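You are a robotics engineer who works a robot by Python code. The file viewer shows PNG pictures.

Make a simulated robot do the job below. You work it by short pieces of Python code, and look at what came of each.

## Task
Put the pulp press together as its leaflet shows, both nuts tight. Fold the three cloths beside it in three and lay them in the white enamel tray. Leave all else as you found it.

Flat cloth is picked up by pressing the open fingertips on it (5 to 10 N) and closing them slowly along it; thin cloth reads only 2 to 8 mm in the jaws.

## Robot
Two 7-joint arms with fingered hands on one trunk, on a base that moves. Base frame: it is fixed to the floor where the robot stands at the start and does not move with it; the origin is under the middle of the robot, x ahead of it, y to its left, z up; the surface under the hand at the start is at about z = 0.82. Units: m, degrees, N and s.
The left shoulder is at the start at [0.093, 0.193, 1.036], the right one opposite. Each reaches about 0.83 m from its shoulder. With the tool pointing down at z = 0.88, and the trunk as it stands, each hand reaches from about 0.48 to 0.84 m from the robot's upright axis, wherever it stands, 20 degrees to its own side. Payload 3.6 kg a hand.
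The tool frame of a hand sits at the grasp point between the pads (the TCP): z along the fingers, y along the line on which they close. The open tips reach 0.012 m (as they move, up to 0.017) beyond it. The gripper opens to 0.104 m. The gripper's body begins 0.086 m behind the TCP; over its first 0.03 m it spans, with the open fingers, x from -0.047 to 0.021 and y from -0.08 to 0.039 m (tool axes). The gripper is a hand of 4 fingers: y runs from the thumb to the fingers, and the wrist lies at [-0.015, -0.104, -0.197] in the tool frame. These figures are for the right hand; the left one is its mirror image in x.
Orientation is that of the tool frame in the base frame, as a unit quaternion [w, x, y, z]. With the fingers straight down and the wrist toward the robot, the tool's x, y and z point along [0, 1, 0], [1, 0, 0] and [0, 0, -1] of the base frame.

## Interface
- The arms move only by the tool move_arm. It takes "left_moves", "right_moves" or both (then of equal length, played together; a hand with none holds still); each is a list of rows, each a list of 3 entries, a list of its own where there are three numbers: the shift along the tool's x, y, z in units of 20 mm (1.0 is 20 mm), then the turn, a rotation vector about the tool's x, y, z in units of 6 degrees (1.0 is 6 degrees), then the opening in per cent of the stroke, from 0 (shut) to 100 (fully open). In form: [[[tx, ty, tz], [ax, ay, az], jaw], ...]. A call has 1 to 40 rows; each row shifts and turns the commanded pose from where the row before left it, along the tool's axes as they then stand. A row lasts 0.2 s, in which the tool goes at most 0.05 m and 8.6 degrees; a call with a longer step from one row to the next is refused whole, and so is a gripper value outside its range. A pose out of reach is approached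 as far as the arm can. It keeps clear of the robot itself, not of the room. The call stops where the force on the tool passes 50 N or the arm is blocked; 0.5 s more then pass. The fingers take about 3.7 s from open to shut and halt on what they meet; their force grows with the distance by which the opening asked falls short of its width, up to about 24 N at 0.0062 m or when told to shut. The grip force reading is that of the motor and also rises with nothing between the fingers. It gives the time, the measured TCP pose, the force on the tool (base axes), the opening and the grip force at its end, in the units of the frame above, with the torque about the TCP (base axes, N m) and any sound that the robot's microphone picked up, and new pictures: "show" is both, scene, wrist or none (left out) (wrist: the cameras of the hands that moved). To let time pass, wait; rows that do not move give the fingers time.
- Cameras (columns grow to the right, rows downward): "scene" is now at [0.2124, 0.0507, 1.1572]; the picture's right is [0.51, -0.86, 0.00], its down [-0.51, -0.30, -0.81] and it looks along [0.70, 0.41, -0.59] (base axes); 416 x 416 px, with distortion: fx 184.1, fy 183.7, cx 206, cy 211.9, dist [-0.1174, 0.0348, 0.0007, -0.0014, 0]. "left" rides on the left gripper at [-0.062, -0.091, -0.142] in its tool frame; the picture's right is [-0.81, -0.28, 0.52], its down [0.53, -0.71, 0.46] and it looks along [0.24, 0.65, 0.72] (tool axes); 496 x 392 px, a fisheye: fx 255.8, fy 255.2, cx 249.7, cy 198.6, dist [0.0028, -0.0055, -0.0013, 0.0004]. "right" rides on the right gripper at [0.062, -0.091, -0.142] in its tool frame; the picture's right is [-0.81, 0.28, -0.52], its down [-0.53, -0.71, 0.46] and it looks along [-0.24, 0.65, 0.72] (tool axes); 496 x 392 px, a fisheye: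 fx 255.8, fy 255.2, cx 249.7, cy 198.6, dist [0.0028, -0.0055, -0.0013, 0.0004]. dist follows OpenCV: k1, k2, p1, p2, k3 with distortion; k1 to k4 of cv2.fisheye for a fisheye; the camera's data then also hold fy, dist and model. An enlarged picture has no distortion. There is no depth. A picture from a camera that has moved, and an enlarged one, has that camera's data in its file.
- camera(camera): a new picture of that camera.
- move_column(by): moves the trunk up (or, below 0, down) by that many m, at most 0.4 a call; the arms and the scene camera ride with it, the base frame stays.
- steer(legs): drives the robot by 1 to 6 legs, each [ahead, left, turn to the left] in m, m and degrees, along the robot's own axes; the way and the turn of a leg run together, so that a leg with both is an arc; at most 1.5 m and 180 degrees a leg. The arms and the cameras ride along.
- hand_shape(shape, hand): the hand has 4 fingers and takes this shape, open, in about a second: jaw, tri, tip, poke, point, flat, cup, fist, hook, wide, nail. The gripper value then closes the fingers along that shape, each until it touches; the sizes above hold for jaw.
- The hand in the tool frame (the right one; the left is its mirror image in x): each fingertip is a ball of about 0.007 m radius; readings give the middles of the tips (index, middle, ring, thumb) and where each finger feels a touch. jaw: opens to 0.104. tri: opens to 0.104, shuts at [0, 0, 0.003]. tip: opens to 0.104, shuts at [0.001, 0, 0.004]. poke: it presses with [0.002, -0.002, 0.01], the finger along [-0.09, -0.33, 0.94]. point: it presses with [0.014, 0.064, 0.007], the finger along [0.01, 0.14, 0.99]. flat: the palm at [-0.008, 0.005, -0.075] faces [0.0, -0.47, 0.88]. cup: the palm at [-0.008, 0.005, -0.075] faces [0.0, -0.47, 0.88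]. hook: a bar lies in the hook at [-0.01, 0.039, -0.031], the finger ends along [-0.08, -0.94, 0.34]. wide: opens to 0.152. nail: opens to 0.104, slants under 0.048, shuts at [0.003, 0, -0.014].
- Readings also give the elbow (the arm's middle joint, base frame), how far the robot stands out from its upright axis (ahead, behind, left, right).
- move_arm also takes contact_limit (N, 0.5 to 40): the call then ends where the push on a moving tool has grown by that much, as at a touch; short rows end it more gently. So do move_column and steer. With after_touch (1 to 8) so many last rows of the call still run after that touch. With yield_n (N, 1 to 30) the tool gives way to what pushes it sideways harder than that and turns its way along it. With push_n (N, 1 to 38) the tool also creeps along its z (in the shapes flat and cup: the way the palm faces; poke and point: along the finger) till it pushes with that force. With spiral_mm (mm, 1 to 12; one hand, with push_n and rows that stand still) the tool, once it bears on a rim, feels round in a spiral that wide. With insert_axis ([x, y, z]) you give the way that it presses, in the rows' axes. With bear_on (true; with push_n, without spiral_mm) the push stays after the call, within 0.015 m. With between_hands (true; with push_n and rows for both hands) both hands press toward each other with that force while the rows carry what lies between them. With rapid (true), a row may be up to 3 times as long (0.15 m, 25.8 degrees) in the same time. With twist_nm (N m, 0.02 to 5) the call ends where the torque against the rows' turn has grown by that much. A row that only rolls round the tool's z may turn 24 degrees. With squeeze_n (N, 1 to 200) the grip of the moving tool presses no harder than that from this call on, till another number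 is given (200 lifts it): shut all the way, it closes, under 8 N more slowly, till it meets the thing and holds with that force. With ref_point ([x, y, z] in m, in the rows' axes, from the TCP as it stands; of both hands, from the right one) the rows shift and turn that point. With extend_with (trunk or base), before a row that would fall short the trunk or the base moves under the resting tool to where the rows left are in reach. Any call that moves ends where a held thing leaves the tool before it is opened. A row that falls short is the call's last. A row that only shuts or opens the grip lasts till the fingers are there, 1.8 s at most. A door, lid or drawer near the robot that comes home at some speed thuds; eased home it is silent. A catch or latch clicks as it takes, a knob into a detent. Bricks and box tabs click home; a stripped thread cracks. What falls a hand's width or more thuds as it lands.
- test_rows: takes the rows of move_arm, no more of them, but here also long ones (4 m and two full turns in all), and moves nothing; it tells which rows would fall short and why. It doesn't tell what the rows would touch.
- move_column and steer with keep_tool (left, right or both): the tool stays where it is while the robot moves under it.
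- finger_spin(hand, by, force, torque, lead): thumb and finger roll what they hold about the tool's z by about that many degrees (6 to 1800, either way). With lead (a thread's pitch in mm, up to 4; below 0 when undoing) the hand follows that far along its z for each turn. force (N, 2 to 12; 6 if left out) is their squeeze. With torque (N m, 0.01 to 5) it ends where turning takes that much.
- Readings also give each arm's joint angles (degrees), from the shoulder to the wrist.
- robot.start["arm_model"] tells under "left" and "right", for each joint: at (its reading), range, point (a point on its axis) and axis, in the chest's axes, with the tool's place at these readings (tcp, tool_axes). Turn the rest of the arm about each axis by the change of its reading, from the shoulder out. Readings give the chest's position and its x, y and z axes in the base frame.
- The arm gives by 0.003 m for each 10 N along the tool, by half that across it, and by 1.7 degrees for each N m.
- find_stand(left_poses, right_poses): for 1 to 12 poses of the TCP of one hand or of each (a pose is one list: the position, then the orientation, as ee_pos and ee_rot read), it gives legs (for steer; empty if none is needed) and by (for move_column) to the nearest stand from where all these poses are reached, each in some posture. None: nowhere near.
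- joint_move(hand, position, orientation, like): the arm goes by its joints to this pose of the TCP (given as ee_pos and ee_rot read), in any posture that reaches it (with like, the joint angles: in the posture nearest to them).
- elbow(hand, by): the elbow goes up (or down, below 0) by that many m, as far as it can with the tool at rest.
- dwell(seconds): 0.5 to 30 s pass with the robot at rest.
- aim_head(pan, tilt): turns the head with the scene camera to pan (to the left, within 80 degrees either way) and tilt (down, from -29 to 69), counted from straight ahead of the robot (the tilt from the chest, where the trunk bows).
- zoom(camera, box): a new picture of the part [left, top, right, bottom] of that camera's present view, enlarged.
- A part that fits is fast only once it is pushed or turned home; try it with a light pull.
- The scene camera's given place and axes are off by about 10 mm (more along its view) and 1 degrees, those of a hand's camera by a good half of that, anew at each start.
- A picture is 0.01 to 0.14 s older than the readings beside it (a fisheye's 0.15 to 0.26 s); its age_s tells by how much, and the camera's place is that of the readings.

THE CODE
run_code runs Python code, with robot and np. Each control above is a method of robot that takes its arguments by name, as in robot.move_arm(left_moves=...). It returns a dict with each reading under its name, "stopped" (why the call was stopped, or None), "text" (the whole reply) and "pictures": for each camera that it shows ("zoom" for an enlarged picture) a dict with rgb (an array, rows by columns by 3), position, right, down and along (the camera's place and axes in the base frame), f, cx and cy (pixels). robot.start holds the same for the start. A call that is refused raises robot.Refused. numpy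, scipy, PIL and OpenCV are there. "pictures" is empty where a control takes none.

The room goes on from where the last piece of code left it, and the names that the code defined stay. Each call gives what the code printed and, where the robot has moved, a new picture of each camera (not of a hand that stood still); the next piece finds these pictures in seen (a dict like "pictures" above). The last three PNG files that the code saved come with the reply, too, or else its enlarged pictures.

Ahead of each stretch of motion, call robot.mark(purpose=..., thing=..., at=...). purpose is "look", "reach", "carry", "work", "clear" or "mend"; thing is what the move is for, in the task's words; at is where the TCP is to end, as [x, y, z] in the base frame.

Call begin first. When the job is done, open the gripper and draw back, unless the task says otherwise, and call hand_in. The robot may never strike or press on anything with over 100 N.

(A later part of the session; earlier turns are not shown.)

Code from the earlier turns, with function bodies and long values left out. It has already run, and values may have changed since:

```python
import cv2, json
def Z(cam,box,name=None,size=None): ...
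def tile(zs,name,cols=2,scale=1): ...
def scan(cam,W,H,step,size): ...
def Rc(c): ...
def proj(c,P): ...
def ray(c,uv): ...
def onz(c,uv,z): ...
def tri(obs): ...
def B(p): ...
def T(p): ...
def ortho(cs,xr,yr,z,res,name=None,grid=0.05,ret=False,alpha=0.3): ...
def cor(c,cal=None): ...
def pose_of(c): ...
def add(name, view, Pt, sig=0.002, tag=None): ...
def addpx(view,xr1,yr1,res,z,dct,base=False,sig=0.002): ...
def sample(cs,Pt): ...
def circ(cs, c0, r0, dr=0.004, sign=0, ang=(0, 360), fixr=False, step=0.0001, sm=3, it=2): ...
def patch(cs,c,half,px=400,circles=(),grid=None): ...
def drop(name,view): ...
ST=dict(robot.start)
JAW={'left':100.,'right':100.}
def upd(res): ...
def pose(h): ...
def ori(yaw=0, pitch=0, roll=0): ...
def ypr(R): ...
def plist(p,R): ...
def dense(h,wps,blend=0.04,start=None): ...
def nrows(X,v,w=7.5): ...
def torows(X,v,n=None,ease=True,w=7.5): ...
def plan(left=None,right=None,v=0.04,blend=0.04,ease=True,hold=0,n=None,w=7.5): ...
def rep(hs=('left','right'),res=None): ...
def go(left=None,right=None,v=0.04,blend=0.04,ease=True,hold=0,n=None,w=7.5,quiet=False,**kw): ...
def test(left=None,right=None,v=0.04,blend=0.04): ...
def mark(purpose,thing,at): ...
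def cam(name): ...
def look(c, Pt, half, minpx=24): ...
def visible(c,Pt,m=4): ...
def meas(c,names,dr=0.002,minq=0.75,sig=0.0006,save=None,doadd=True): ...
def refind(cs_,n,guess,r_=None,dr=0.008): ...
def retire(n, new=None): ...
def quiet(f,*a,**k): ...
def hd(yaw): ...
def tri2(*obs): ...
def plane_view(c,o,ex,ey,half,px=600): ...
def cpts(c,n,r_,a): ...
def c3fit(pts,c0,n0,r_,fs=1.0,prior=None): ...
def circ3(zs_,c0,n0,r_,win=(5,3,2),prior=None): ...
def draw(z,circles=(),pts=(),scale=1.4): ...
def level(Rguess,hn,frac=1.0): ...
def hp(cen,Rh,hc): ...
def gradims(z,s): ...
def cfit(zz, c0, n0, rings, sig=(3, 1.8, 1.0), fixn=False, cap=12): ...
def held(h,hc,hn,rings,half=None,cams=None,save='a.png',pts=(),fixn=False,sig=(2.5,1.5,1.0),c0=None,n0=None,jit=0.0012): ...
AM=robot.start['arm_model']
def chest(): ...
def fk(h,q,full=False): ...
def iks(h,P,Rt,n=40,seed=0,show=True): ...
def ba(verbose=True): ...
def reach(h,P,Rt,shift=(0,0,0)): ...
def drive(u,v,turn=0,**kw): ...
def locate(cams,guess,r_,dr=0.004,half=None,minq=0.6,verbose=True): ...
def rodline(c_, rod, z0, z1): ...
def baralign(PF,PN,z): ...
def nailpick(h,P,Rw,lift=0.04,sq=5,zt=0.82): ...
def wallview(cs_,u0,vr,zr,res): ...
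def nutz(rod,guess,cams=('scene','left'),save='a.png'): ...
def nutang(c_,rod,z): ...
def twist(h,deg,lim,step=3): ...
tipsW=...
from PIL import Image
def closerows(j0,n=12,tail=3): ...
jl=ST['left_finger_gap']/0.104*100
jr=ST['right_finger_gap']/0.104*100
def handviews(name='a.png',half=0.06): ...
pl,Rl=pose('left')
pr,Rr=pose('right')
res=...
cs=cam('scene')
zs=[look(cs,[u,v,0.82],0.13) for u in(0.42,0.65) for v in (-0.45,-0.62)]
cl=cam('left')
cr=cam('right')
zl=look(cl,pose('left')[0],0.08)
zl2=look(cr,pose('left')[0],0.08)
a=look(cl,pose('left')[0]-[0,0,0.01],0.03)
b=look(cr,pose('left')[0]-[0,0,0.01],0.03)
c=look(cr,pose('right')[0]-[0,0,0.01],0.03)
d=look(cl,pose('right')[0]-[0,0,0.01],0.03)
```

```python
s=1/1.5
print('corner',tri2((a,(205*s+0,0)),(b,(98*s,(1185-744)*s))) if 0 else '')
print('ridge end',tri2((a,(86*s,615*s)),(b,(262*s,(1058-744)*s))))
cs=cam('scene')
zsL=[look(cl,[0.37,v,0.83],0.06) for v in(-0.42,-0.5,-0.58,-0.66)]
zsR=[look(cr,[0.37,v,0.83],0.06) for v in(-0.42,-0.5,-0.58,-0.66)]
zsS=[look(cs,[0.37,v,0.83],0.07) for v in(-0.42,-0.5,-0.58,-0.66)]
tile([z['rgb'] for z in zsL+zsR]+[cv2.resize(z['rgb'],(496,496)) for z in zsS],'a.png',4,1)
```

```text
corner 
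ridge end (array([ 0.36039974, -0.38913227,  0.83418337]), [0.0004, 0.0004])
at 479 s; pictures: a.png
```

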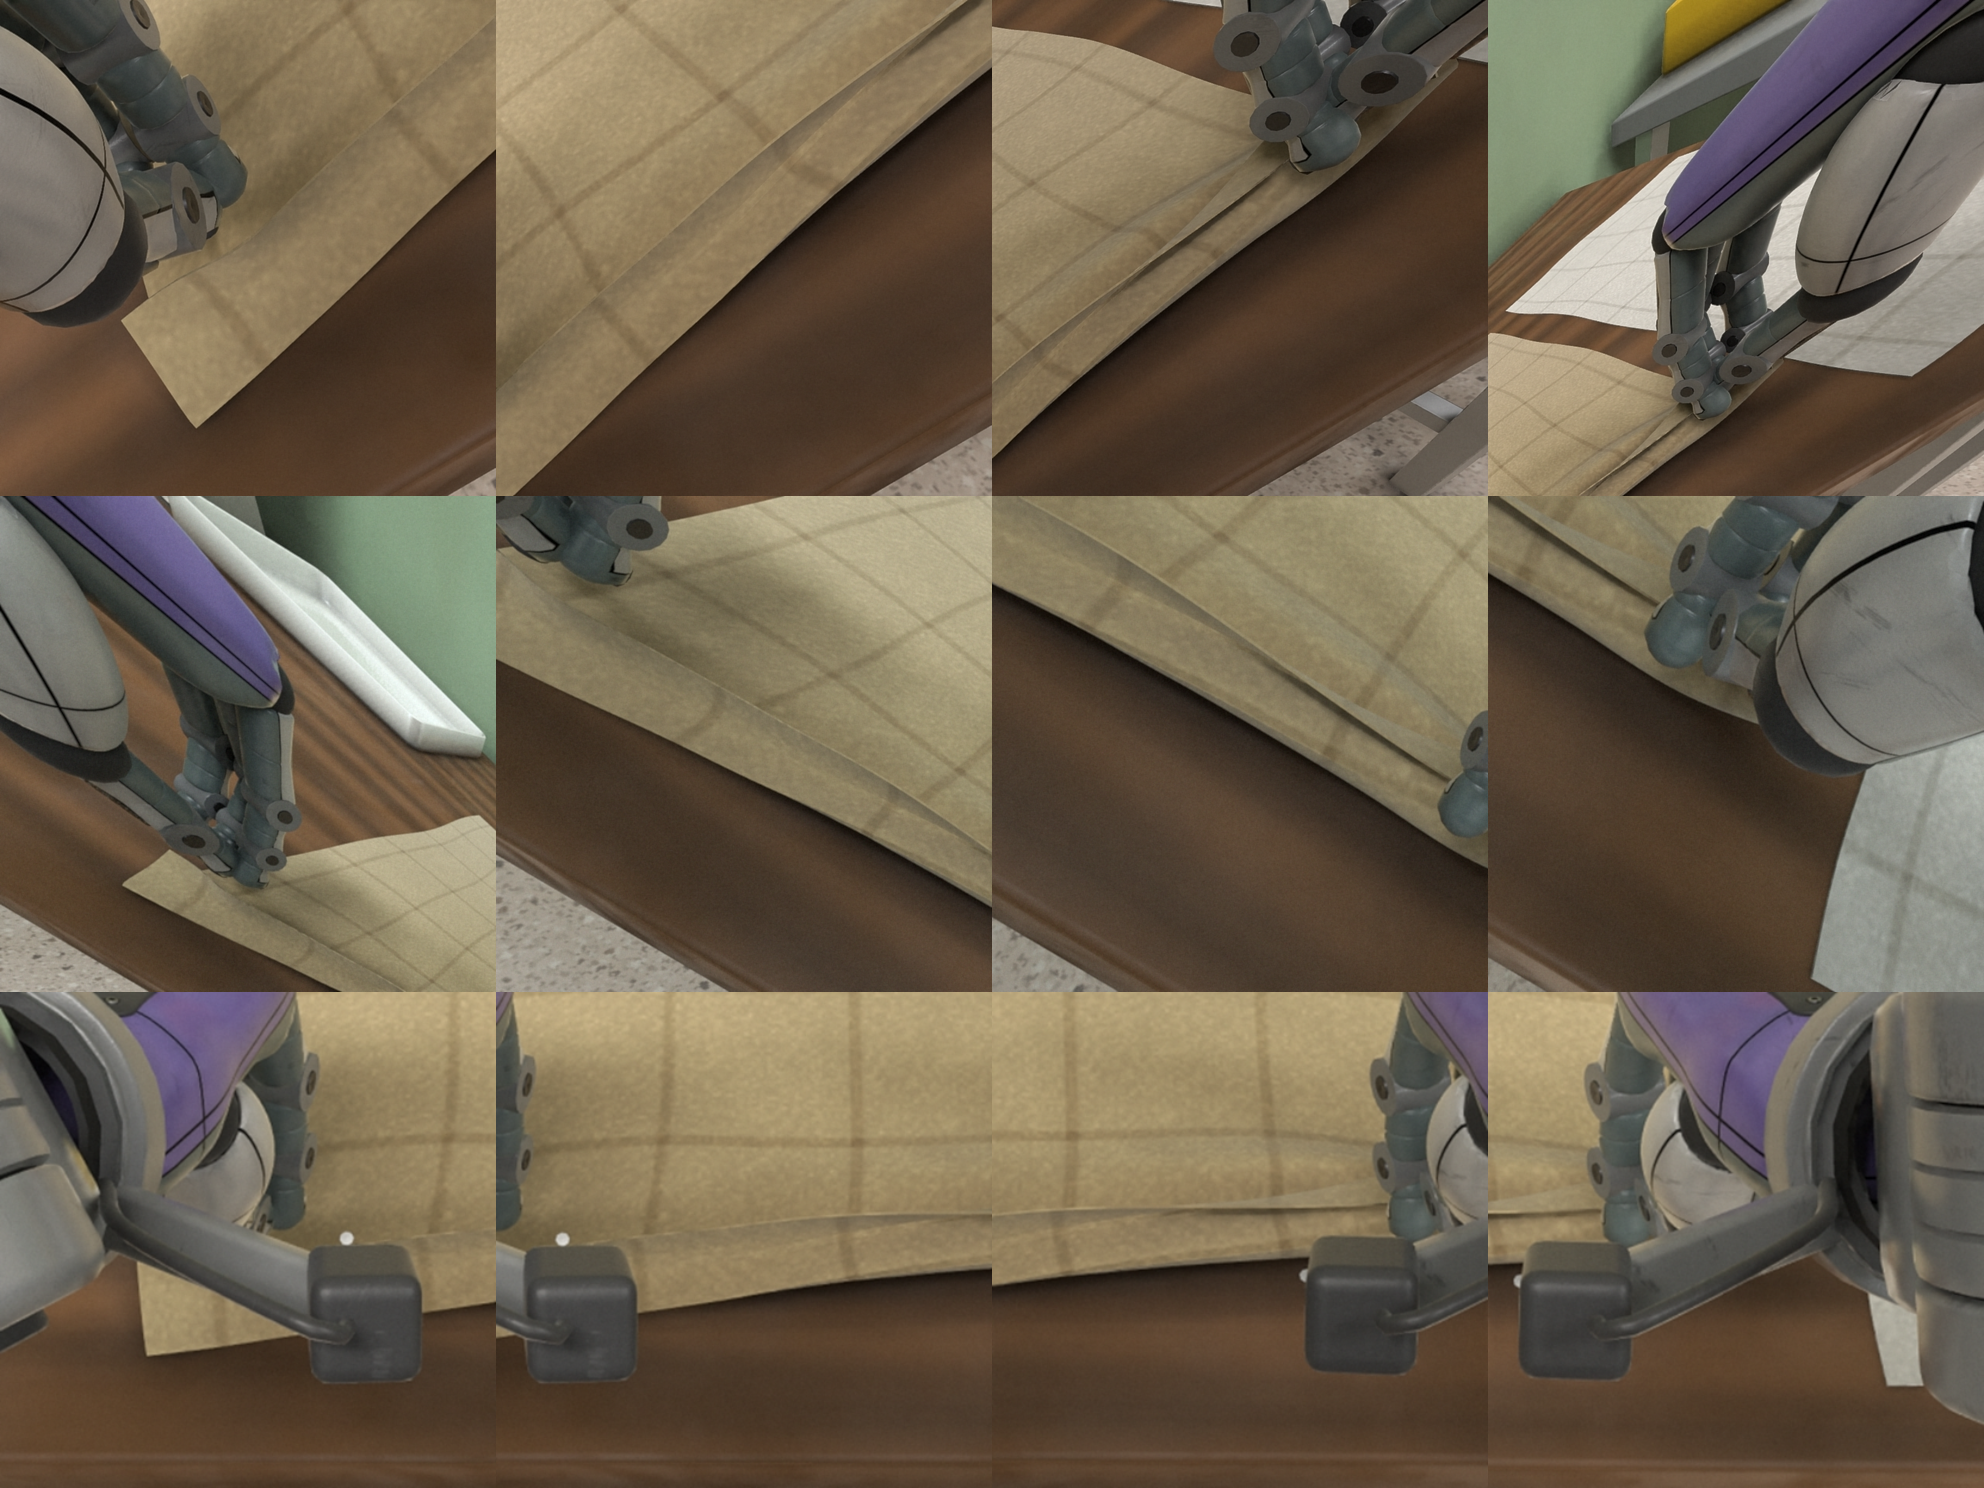

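```python
pl,Rl=pose('left'); pr,Rr=pose('right')
mark('mend','beige cloth',[0.435,-0.423,0.865])
L_=[([pl[0]-0.003,pl[1],0.856],ori(-5),28),([pl[0]+0.01,pl[1],0.882],ori(-4),48),([0.435,-0.423,0.882],ori(-2),68),([0.435,-0.423,0.866],ori(-2),70)]
R_=[([pr[0]-0.003,pr[1],0.856],ori(5),28),([pr[0]+0.01,pr[1],0.882],ori(4),48),([0.435,-0.637,0.882],ori(2),68),([0.435,-0.637,0.866],ori(2),70)]
m=plan(left=L_,right=R_,v=0.015); print(len(m['left_moves'])); print(np.round([[*r[0],r[2]] for r in m['right_moves']],2))
print(robot.test_rows(**m)['text'])
```

```text
9
[[-0.    0.06 -0.23 10.85]
 [-0.02  0.18 -0.47 31.11]
 [-0.06  0.46 -0.48 46.19]
 [-0.09  0.63 -0.2  52.73]
 [-0.1   0.66 -0.04 57.35]
 [-0.1   0.66  0.02 61.58]
 [-0.09  0.63  0.18 66.  ]
 [-0.04  0.31  0.39 68.91]
 [-0.01  0.09  0.22 70.  ]]
every row is in reach
left fingertips at the last pose, as now bent (base frame): [[0.567, -0.241, 0.862], [0.561, -0.224, 0.863], [0.554, -0.209, 0.866], [0.558, -0.235, 0.866]]
right fingertips at the last pose, as now bent (base frame): [[0.634, -0.429, 0.865], [0.65, -0.444, 0.862], [0.65, -0.459, 0.865], [0.643, -0.434, 0.869]]
at 479 s; pictures: scene
```

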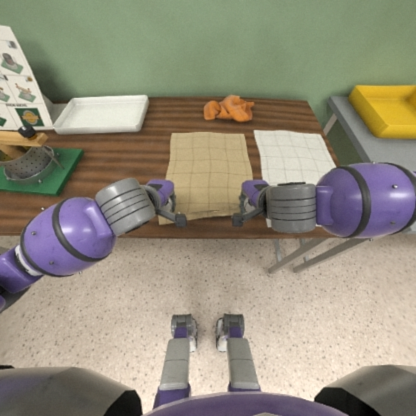

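```python
o=[[[0,0,0],[0,0,0],26]]
upd(robot.move_arm(left_moves=o,right_moves=o,squeeze_n=14)); JAW['left']=JAW['right']=26
L_=[([pl[0]+0.005,pl[1],0.882],ori(-4),48),([0.435,-0.423,0.882],ori(-2),70),([0.435,-0.423,0.866],ori(-2),70)]
R_=[([pr[0]+0.005,pr[1],0.882],ori(4),48),([0.435,-0.637,0.882],ori(2),70),([0.435,-0.637,0.866],ori(2),70)]
res=go(left=L_,right=R_,v=0.015)
cs=cam('scene');cl=cam('left');cr=cam('right')
zs=[look(cs,[u,v,0.82],0.13) for u in(0.42,0.65) for v in (-0.45,-0.62)]
A=ortho(zs,(0.28,0.78),(-0.72,-0.34),0.822,0.0007,None,grid=0.02,alpha=0.15)
zl=[look(cl,[u,v,0.82],0.1) for u in(0.38,0.52,0.68) for v in (-0.44,-0.62)]
zr=[look(cr,[u,v,0.82],0.1) for u in(0.38,0.52,0.68) for v in (-0.44,-0.62)]
Bl=ortho(zl,(0.28,0.78),(-0.72,-0.34),0.822,0.0007,None,grid=0.02,alpha=0.15)
Br=ortho(zr,(0.28,0.78),(-0.72,-0.34),0.822,0.0007,None,grid=0.02,alpha=0.15)
Image.fromarray(np.hstack([A,Bl,Br])).save('a.png')
print(np.round(tipsW('left'),4)); print(np.round(tipsW('right'),4))
```

```text
left p [ 0.4346 -0.4231  0.8663] ypr [-2.1  0.2 -0. ] F [0.2 0.  0.3] M [0.03 0.02 0.  ] gap 0.0711 grip 0.1 jaw q [53.8, 36.7, -47.8, 124.4, 17.6, -89.2, 54.1]
right p [ 0.4352 -0.6371  0.8661] ypr [ 2.1 -0.1 -0.1] F [0.2 0.  0.1] M [-0.01  0.03  0.  ] gap 0.0741 grip 0.1 jaw q [95.2, 46.2, -96.4, 124.1, 29.4, -76.0, 86.2]
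t 482.8 stopped: None | ["left joints allow a turn about the tool's z of: [230.0, -30.0]", "right joints allow a turn about the tool's z of: [100.0, -60.0]"]
[[ 0.4785 -0.4316  0.862 ]
 [ 0.4796 -0.4136  0.8624]
 [ 0.4794 -0.3965  0.8661]
 [ 0.3904 -0.4223  0.8627]]
[[ 0.478  -0.6293  0.8617]
 [ 0.48   -0.6465  0.8616]
 [ 0.4793 -0.6621  0.8663]
 [ 0.3915 -0.639   0.8633]]
at 483 s; pictures: scene, right, left, a.png
```

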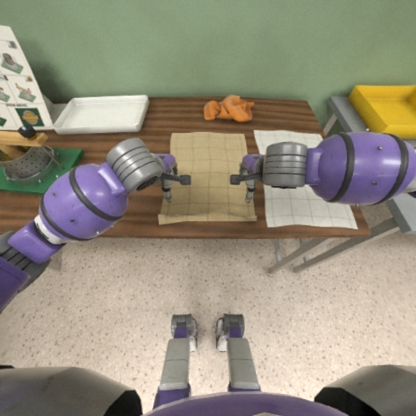

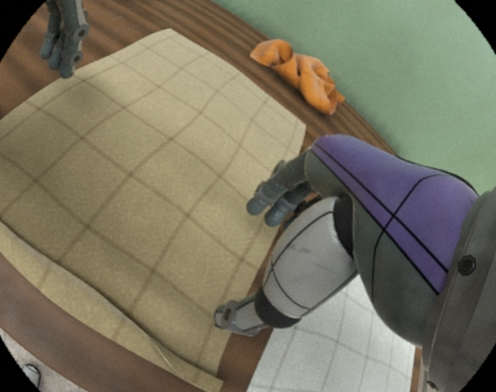

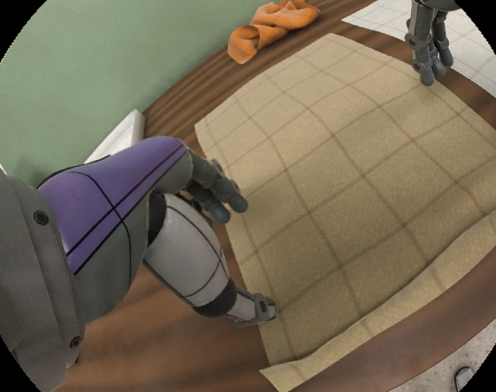

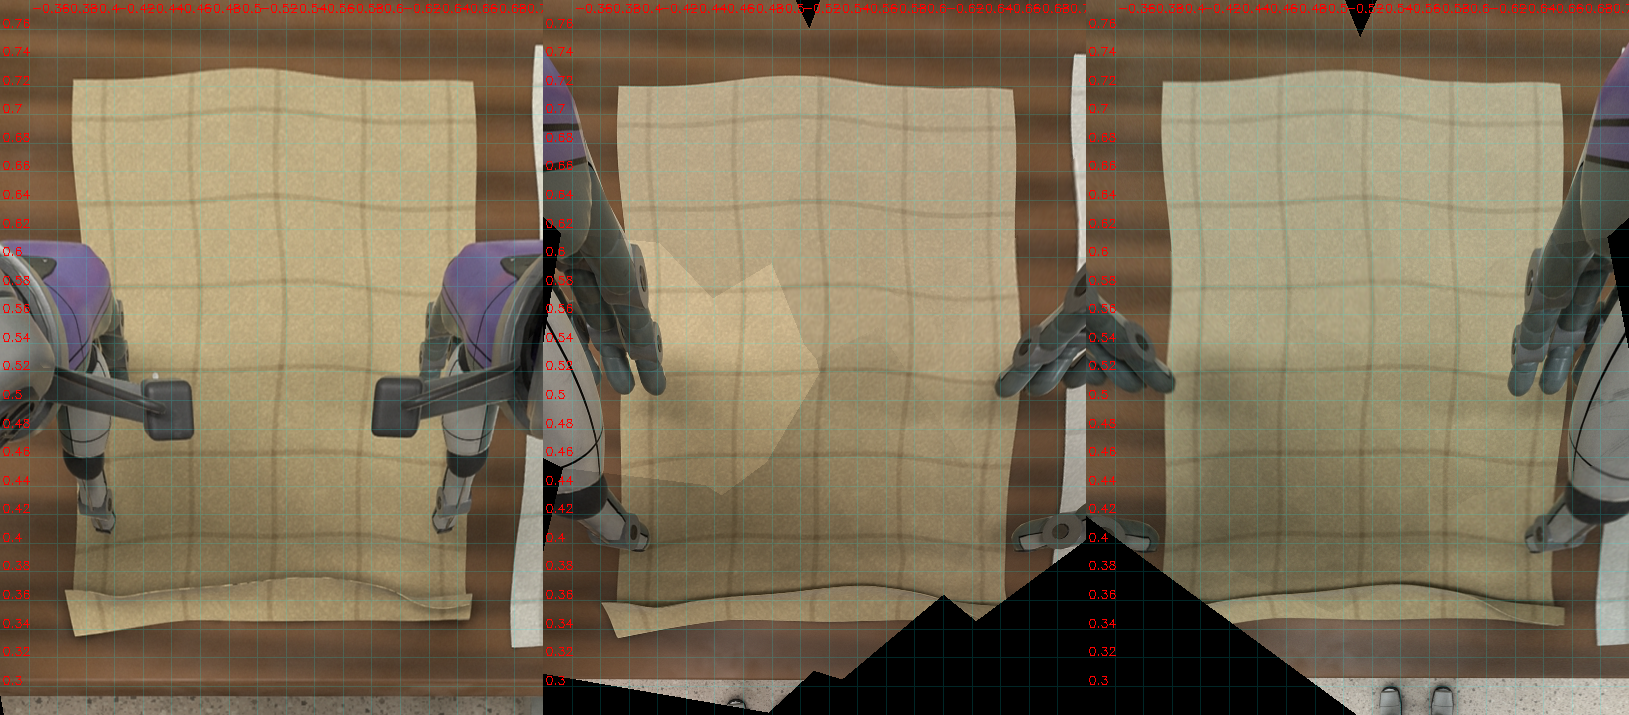

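```python
def pinch(hs,push=8,step=4.0,sq=14):
    # hands stand in touch: press and shut slowly; goes on after a false "left the tool" stop
    for k in range(4):
        js={h:ST[h+'_finger_gap']/0.104*100 for h in hs}; n=max(2,int(np.ceil(max(js.values())/step)))
        m={h+'_moves':([[[0,0,0],[0,0,0],JAW[h]]]*3 if k==0 else [])+closerows(js[h],n,1) for h in hs}
        res=upd(robot.move_arm(**m,push_n=push,squeeze_n=sq))
        print(k,res['stopped'],[(ST[h+'_finger_gap'],ST[h+'_grip_force']) for h in hs],res['time_s'])
        if not res['stopped'] or 'left the tool' not in res['stopped']: break
    for h in hs: JAW[h]=0
    rep(hs,res)
    for h in hs: print(np.round(ST[h+'_fingertips'],4).tolist())
    return res
mark('reach','beige cloth',[0.437,-0.424,0.831])
res=go(left=[([0.437,-0.424,0.833],ori(-2,-0.3),70)],right=[([0.437,-0.636,0.833],ori(2,-0.3),70)],v=0.012,contact_limit=5)
mark('work','beige cloth',[0.437,-0.424,0.831])
res=pinch(('left','right'))
handviews()
```

```text
left p [ 0.4374 -0.4245  0.8334] ypr [-2.  -0.2  0. ] F [ 0.4 -0.1 -0.1] M [0.04 0.04 0.02] gap 0.0711 grip 0.1 jaw q [52.1, 36.6, -50.2, 120.2, 15.0, -84.0, 54.9]
right p [ 0.4364 -0.6353  0.8331] ypr [ 2.1 -0.1 -0.1] F [ 0.3 -0.1  0.2] M [-0.01  0.03  0.01] gap 0.0741 grip 0.1 jaw q [91.2, 44.7, -97.6, 120.4, 24.8, -73.4, 87.1]
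t 484.6 stopped: None | ["left joints allow a turn about the tool's z of: [230.0, -80.0]", "right joints allow a turn about the tool's z of: [100.0, -50.0]"]
0 None [(0.0102, 14.1), (0.0129, 13.6)] 493.7
left p [ 0.438  -0.4248  0.8307] ypr [-2.   0.1 -0.2] F [ 1.1 -0.5  7.9] M [ 0.02 -0.06  0.04] gap 0.0102 grip 14.1 jaw q [51.5, 36.5, -50.1, 119.8, 14.3, -83.0, 54.9]
right p [ 0.4381 -0.6354  0.831 ] ypr [2.1 0.4 0.1] F [ 0.2 -1.2  9.5] M [-0.02 -0.06 -0.02] gap 0.0129 grip 13.6 jaw q [90.5, 44.7, -97.1, 119.7, 24.1, -72.8, 87.0]
t 493.7 stopped: None | ['left_mean force: [0.72, 0.03, 7.59]', 'right_mean force: [0.68, 0.22, 7.53]', "left joints allow a turn about the tool's z of: [230.0, -80.0]", "right joints allow a turn about the tool's z of: [100.0, -50.0]"]
[[-0.0052, 0.01, 0.0031], [0.0114, 0.0108, 0.0029], [0.0281, 0.0074, 0.0012], [-0.0008, -0.0045, 0.0002]]
[[0.0057, 0.0111, 0.0027], [-0.0111, 0.0141, 0.0029], [-0.0274, 0.0108, 0.0011], [0.0013, -0.0018, -0.0015]]
at 494 s; pictures: scene, right, left, a.png
```

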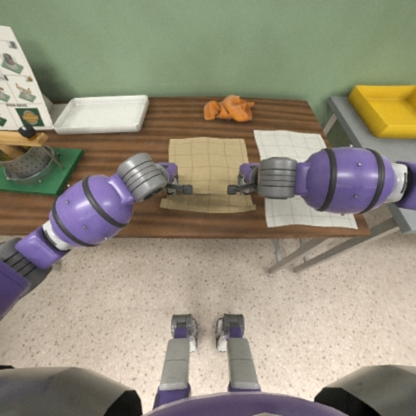

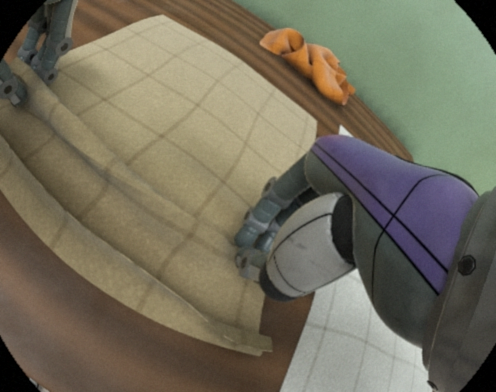

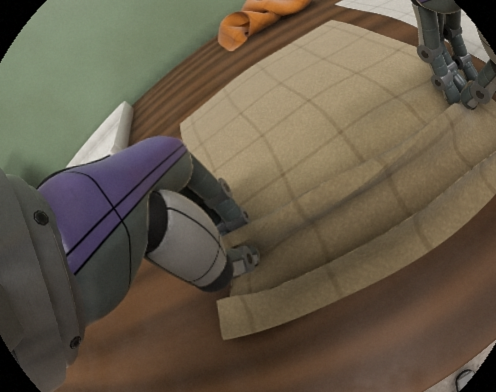

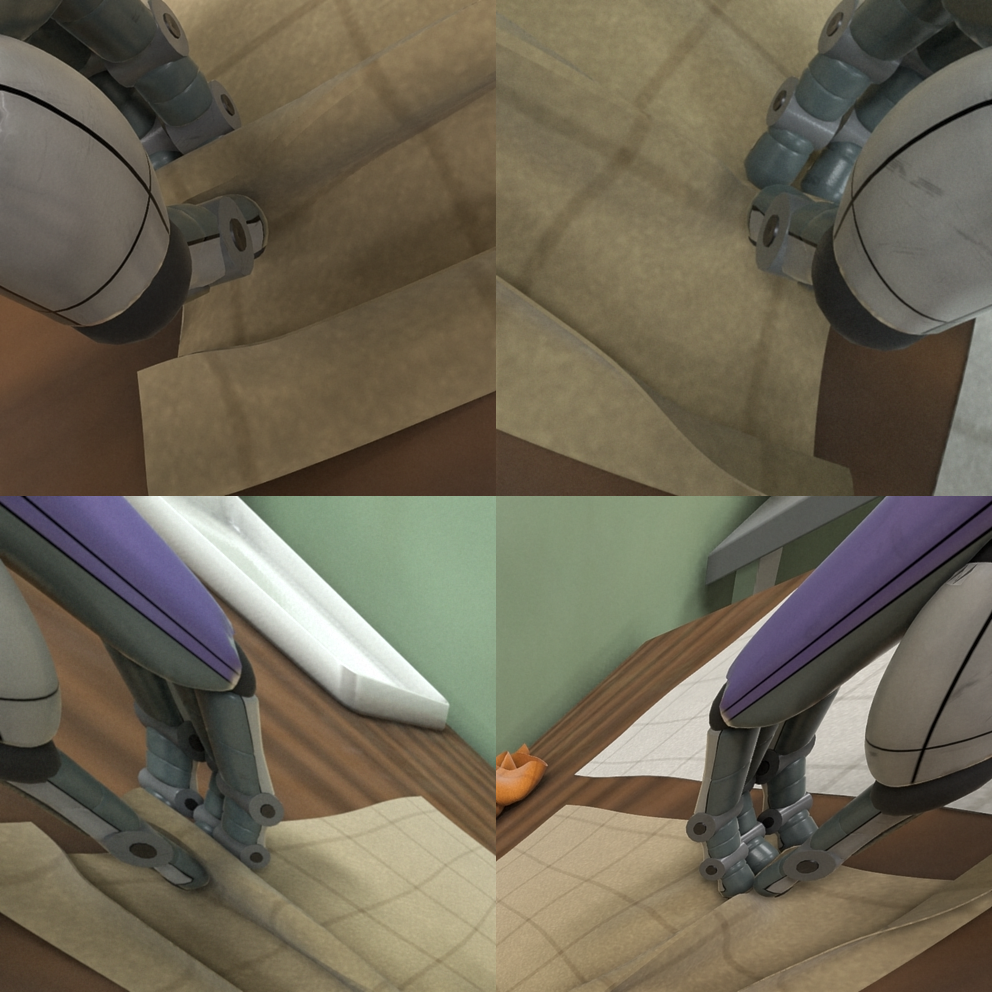

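```python
cl=cam('left');cr=cam('right');cs=cam('scene')
a=look(cl,pose('left')[0]-[0,0.01,0.0],0.035);b=look(cr,pose('left')[0]-[0,0.01,0.0],0.035)
c=look(cr,pose('right')[0]+[0,0.01,0.0],0.035);d=look(cl,pose('right')[0]+[0,0.01,0.0],0.035)
def enh(im):
    lab=cv2.cvtColor(im,cv2.COLOR_RGB2LAB); lab[...,0]=cv2.createCLAHE(2.5,(3,3)).apply(lab[...,0]); return cv2.cvtColor(lab,cv2.COLOR_LAB2RGB)
tile([enh(x['rgb']) for x in (a,c,b,d)],'a.png',2,1.5)
zs=[look(cs,[u,v,0.82],0.1) for u in(0.42,0.6) for v in (-0.45,-0.62)]
ortho(zs,(0.30,0.74),(-0.72,-0.34),0.822,0.0005,'b.png',grid=0.02,alpha=0.1);
print(res['text'])
```

```text
time_s: 493.7
left_ee_pos: [0.5624, -0.2367, 0.8307]
left_ee_rot: [0.002, 0.579, 0.816, 0.0]
left_ft_force: [1.2, -0.1, 7.9]
left_mean force: [0.72, 0.03, 7.59]
left_ft_torque: [0.04, -0.05, 0.04]
left_finger_gap: 0.0102
left_grip_force: 14.1
left_shape: jaw
left_fingertips: [[-0.0052, 0.01, 0.0031], [0.0114, 0.0108, 0.0029], [0.0281, 0.0074, 0.0012], [-0.0008, -0.0045, 0.0002]]
left_joint angles: [51.5, 36.5, -50.1, 119.8, 14.3, -83.0, 54.9]
left_elbow: [0.221, -0.099, 0.975]
right_ee_pos: [0.639, -0.4328, 0.831]
right_ee_rot: [0.001, 0.549, 0.836, 0.003]
right_ft_force: [0.6, -1.1, 9.5]
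right_mean force: [0.68, 0.22, 7.53]
right_ft_torque: [0.0, -0.06, -0.02]
right_finger_gap: 0.0129
right_grip_force: 13.6
right_shape: jaw
right_fingertips: [[0.0057, 0.0111, 0.0027], [-0.0111, 0.0141, 0.0029], [-0.0274, 0.0108, 0.0011], [0.0013, -0.0018, -0.0015]]
right_joint angles: [90.5, 44.7, -97.1, 119.7, 24.1, -72.8, 87.0]
right_elbow: [0.575, -0.768, 1.099]
left joints allow a turn about the tool's z of: [230.0, -80.0]
right joints allow a turn about the tool's z of: [100.0, -50.0]
trunk travel left (down, up): [-0.434, 0.102]
robot x, y, heading: [0.1709, -0.5095, 21.3]
stands out: [0.52, 0.26, 0.44, 0.46]
chest position: [0.2102, -0.4905, 1.2116]
chest axes: [[0.8435, 0.3316, -0.4226], [-0.3658, 0.9307, 0.0002], [0.3933, 0.1544, 0.9063]]
head pan, tilt: [0.1, 61.9]
at 494 s; pictures: a.png, b.png
```

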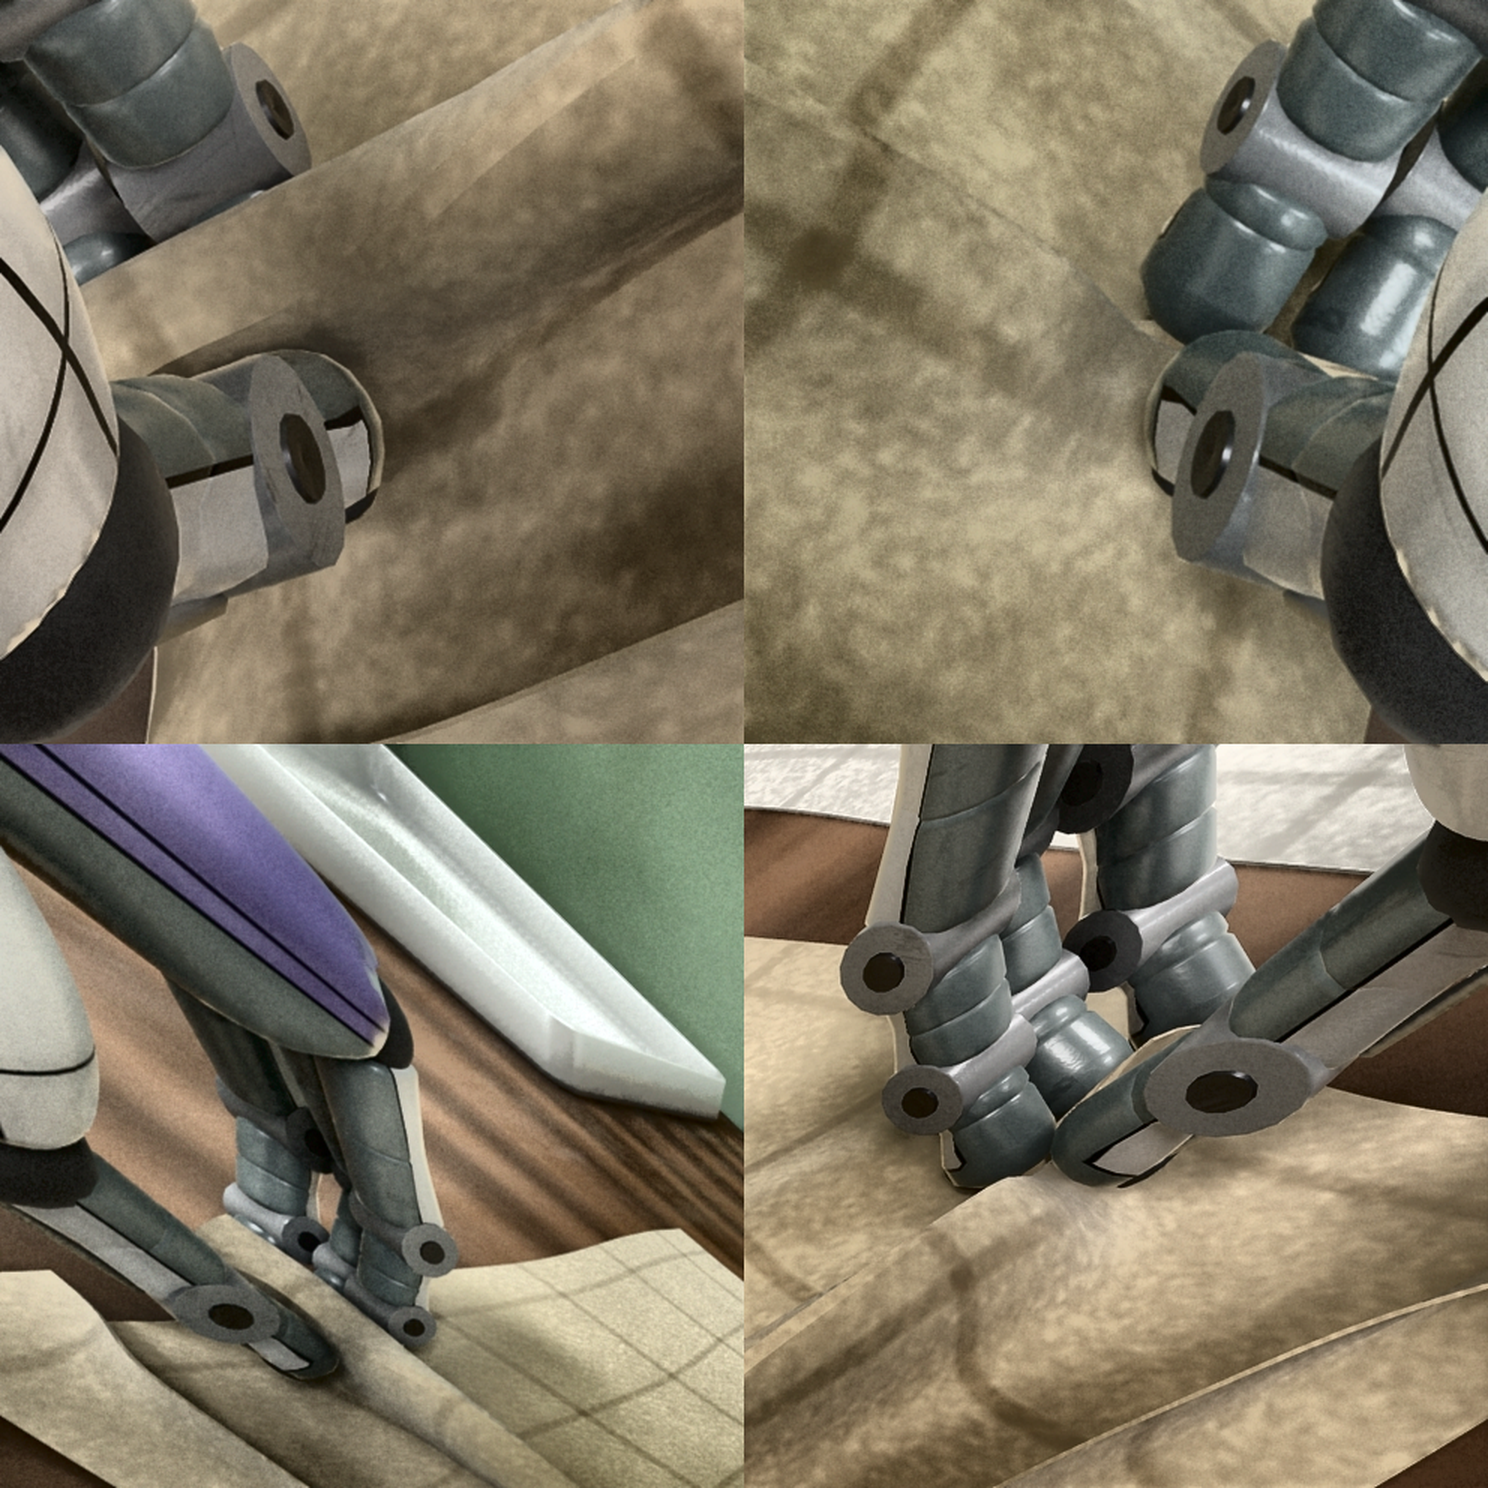

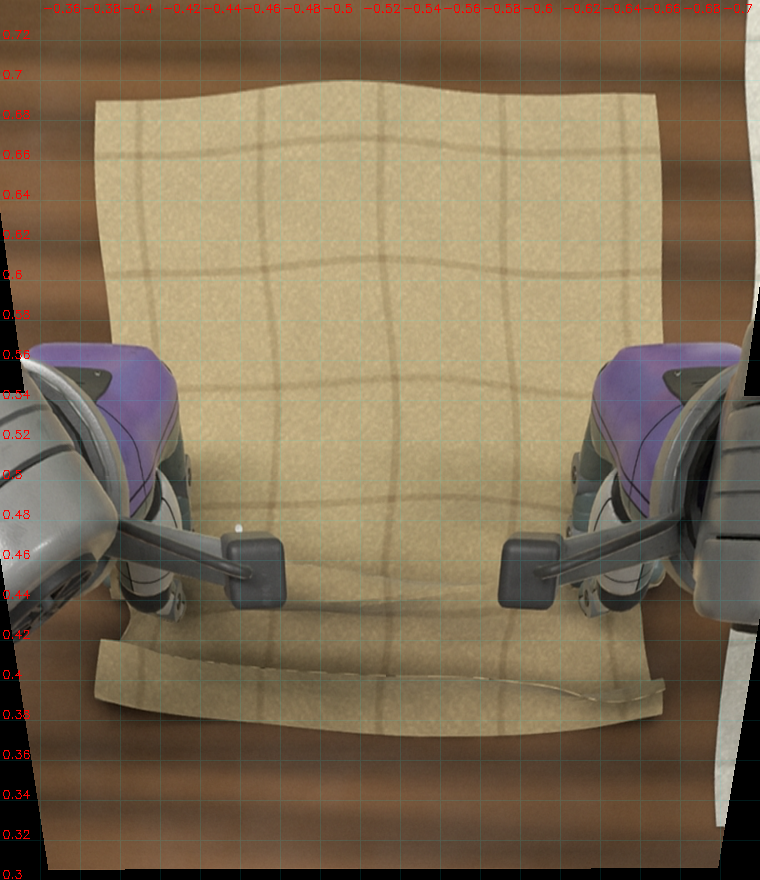

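```python
pl,Rl=pose('left'); pr,Rr=pose('right')
mark('work','beige cloth',[0.455,pl[1],0.895])
res=go(left=[([0.44,pl[1],0.85],ori(-2),0),([0.46,pl[1],0.895],ori(-2),0)],right=[([0.44,pr[1],0.85],ori(2),0),([0.46,pr[1],0.895],ori(2),0)],v=0.012)
handviews(half=0.08)
for h in('left','right'): print(np.round(ST[h+'_fingertips'],4).tolist())
```

```text
left p [ 0.4602 -0.424   0.8906] ypr [-2.  -0.3 -0. ] F [ 0.2 -0.5  0.2] M [0.08 0.04 0.04] gap 0.0096 grip 14.1 jaw q [59.1, 34.5, -46.0, 121.0, 21.8, -91.7, 51.5]
right p [ 0.4591 -0.6359  0.8905] ypr [ 1.7 -0.6  0. ] F [ 0.2  0.2 -0.1] M [-0.04  0.01 -0.01] gap 0.009 grip 13.5 jaw q [97.8, 45.2, -92.7, 121.0, 35.5, -76.3, 82.2]
t 495.8 stopped: None | ["left joints allow a turn about the tool's z of: [220.0, -30.0]", "right joints allow a turn about the tool's z of: [100.0, -230.0]"]
[[-0.0055, 0.01, 0.0022], [0.0114, 0.0108, 0.0029], [0.0278, 0.0076, 0.0012], [-0.0008, -0.0045, 0.0002]]
[[0.0057, 0.0111, 0.0027], [-0.0105, 0.0114, 0.0028], [-0.0272, 0.0082, 0.0014], [0.0011, -0.0027, 0.0001]]
at 496 s; pictures: scene, right, left, a.png
```

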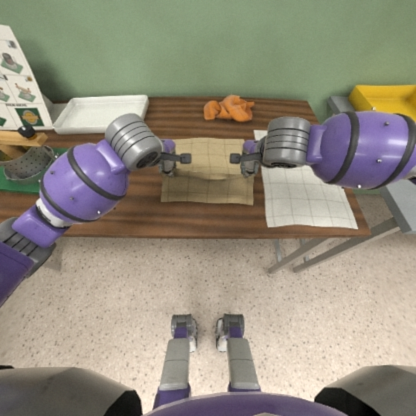

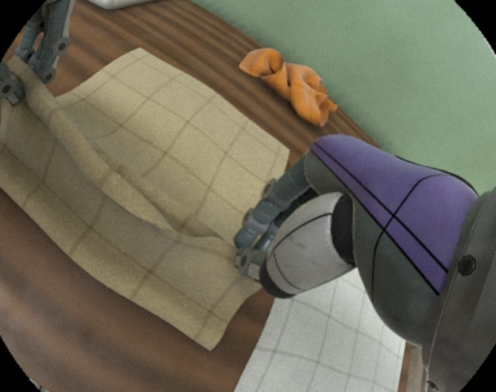

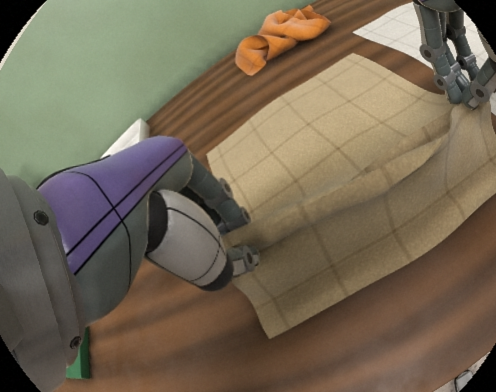

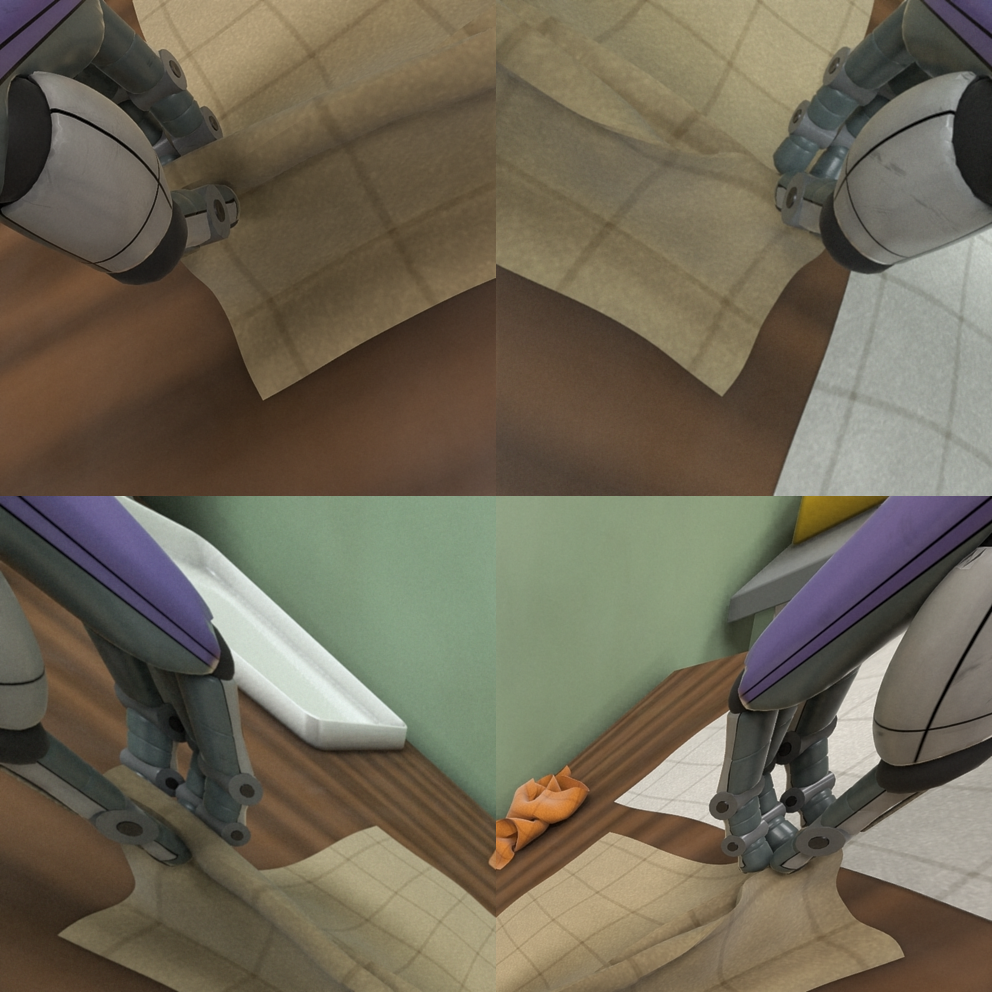

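```python
for h in('left','right'): print([ (j['range']) for j in robot.start['arm_model'][h]['joints']] if 'joints' in robot.start['arm_model'][h] else robot.start['arm_model'][h].keys())
L_=[([0.56,-0.420,1.05],ori(0,30),0)];R_=[([0.56,-0.640,1.05],ori(0,30),0)]
t=test(left=L_,right=R_); print(t['text'])
```

```text
dict_keys(['at', 'range', 'point', 'axis', 'slides', 'tcp', 'tool_axes'])
dict_keys(['at', 'range', 'point', 'axis', 'slides', 'tcp', 'tool_axes'])
7 rows: every row is in reach
left fingertips at the last pose, as now bent (base frame): [[0.687, -0.19, 1.051], [0.681, -0.174, 1.052], [0.671, -0.16, 1.052], [0.671, -0.191, 1.046]]
right fingertips at the last pose, as now bent (base frame): [[0.762, -0.383, 1.053], [0.769, -0.399, 1.053], [0.771, -0.415, 1.053], [0.751, -0.393, 1.048]]
every row is in reach
left fingertips at the last pose, as now bent (base frame): [[0.687, -0.19, 1.051], [0.681, -0.174, 1.052], [0.671, -0.16, 1.052], [0.671, -0.191, 1.046]]
right fingertips at the last pose, as now bent (base frame): [[0.762, -0.383, 1.053], [0.769, -0.399, 1.053], [0.771, -0.415, 1.053], [0.751, -0.393, 1.048]]
at 496 s; pictures: scene
```

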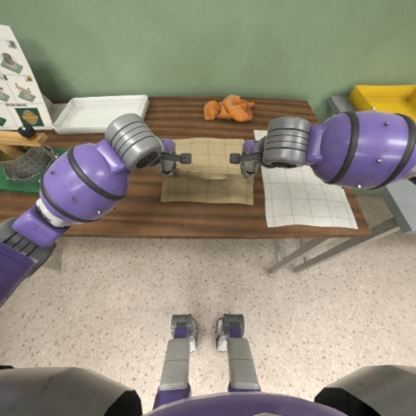

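```python
mark('carry','beige cloth',[0.56,-0.422,1.14])
res=go(left=[([0.56,-0.422,1.05],ori(0,25),0)],right=[([0.56,-0.638,1.05],ori(0,25),0)],v=0.02)
if not res['stopped']:
    res=upd(robot.move_column(by=0.095)); rep(res=res)
print(ST['chest position'],ST['trunk travel left (down, up)'])
for h in('left','right'): print(np.round(fk(h,ST[h+'_joint angles'],True)[2][[1,3,5]],3).tolist(), AM[h]['range'])
```

```text
left p [ 0.5603 -0.4227  1.0489] ypr [-0.2 24.9  0.3] F [-0.2 -1.   1.6] M [0.11 0.18 0.08] gap 0.0096 grip 13.6 jaw q [72.9, 31.2, -42.5, 119.4, 12.1, -87.4, 49.0]
right p [ 0.5599 -0.6381  1.0493] ypr [ 0.3 25.3 -0.1] F [ 0.2  0.6 -0.4] M [-0.03 -0.04 -0.03] gap 0.009 grip 13.9 jaw q [108.2, 44.7, -86.2, 119.7, 24.3, -77.3, 81.2]
t 498.8 stopped: None | ["left joints allow a turn about the tool's z of: [230.0, -70.0]", "right joints allow a turn about the tool's z of: [100.0, -230.0]"]
left p [ 0.5609 -0.4228  1.1411] ypr [ 0.1 24.8  0.1] F [ 0.2 -0.3  1.9] M [0.05 0.24 0.01] gap 0.009 grip 13.9 jaw q [50.8, 16.7, -28.6, 106.4, 4.4, -81.3, 31.7]
right p [ 0.5601 -0.6378  1.1418] ypr [ 0.2 24.8 -0. ] F [0.3 0.3 0. ] M [-0.04  0.01  0.  ] gap 0.009 grip 14.0 jaw q [63.1, 30.6, -48.6, 106.6, 14.1, -78.4, 51.3]
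t 500.6 stopped: None | []
[0.1605, -0.5099, 1.3102] [-0.529, 0.007]
[[-0.016, -0.341, 1.307], [0.206, -0.264, 1.1], [0.383, -0.409, 1.276]] [[-66.0, 170.0], [-23.0, 147.0], [-147.0, 147.0], [2.0, 144.0], [-164.0, 164.0], [-115.0, 115.0], [-172.0, 172.0]]
[[-0.015, -0.726, 1.307], [0.224, -0.865, 1.16], [0.383, -0.654, 1.278]] [[-66.0, 170.0], [-23.0, 147.0], [-147.0, 147.0], [2.0, 144.0], [-164.0, 164.0], [-115.0, 115.0], [-172.0, 172.0]]
at 501 s; pictures: scene, right, left
```

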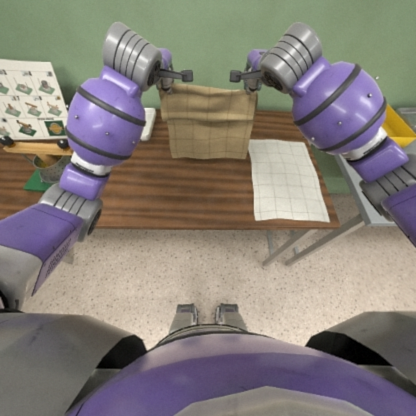

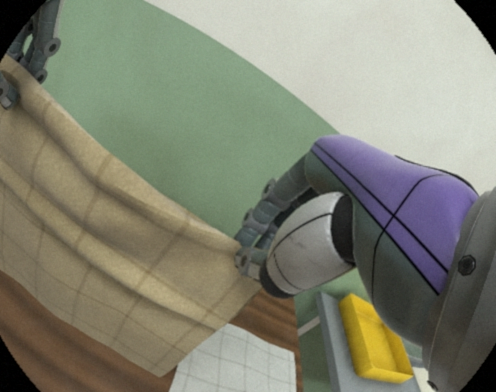

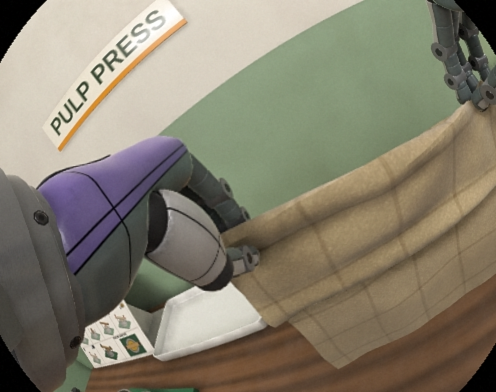

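```python
rep()
cs=cam('scene');cl=cam('left');cr=cam('right')
zS=look(cs,[0.56,-0.53,1.02],0.2)
zL=look(cl,[0.56,-0.53,0.98],0.2); zR=look(cr,[0.56,-0.53,0.98],0.2)
print(zS['rgb'].shape,zL['rgb'].shape)
tile([cv2.resize(x,(640,640),interpolation=cv2.INTER_CUBIC) for x in (zS['rgb'],zL['rgb'],zR['rgb'])],'a.png',3,1)
print(ST['stands out'],ST['robot x, y, heading'])
```

```text
left p [ 0.5609 -0.4228  1.1411] ypr [ 0.1 24.8  0.1] F [ 0.2 -0.3  1.9] M [0.05 0.24 0.01] gap 0.009 grip 13.9 jaw q [50.8, 16.7, -28.6, 106.4, 4.4, -81.3, 31.7]
right p [ 0.5601 -0.6378  1.1418] ypr [ 0.2 24.8 -0. ] F [0.3 0.3 0. ] M [-0.04  0.01  0.  ] gap 0.009 grip 14.0 jaw q [63.1, 30.6, -48.6, 106.6, 14.1, -78.4, 51.3]
(416, 416, 3) (496, 496, 3)
[0.62, 0.26, 0.34, 0.41] [0.1709, -0.5095, 21.3]
at 502 s; pictures: a.png
```

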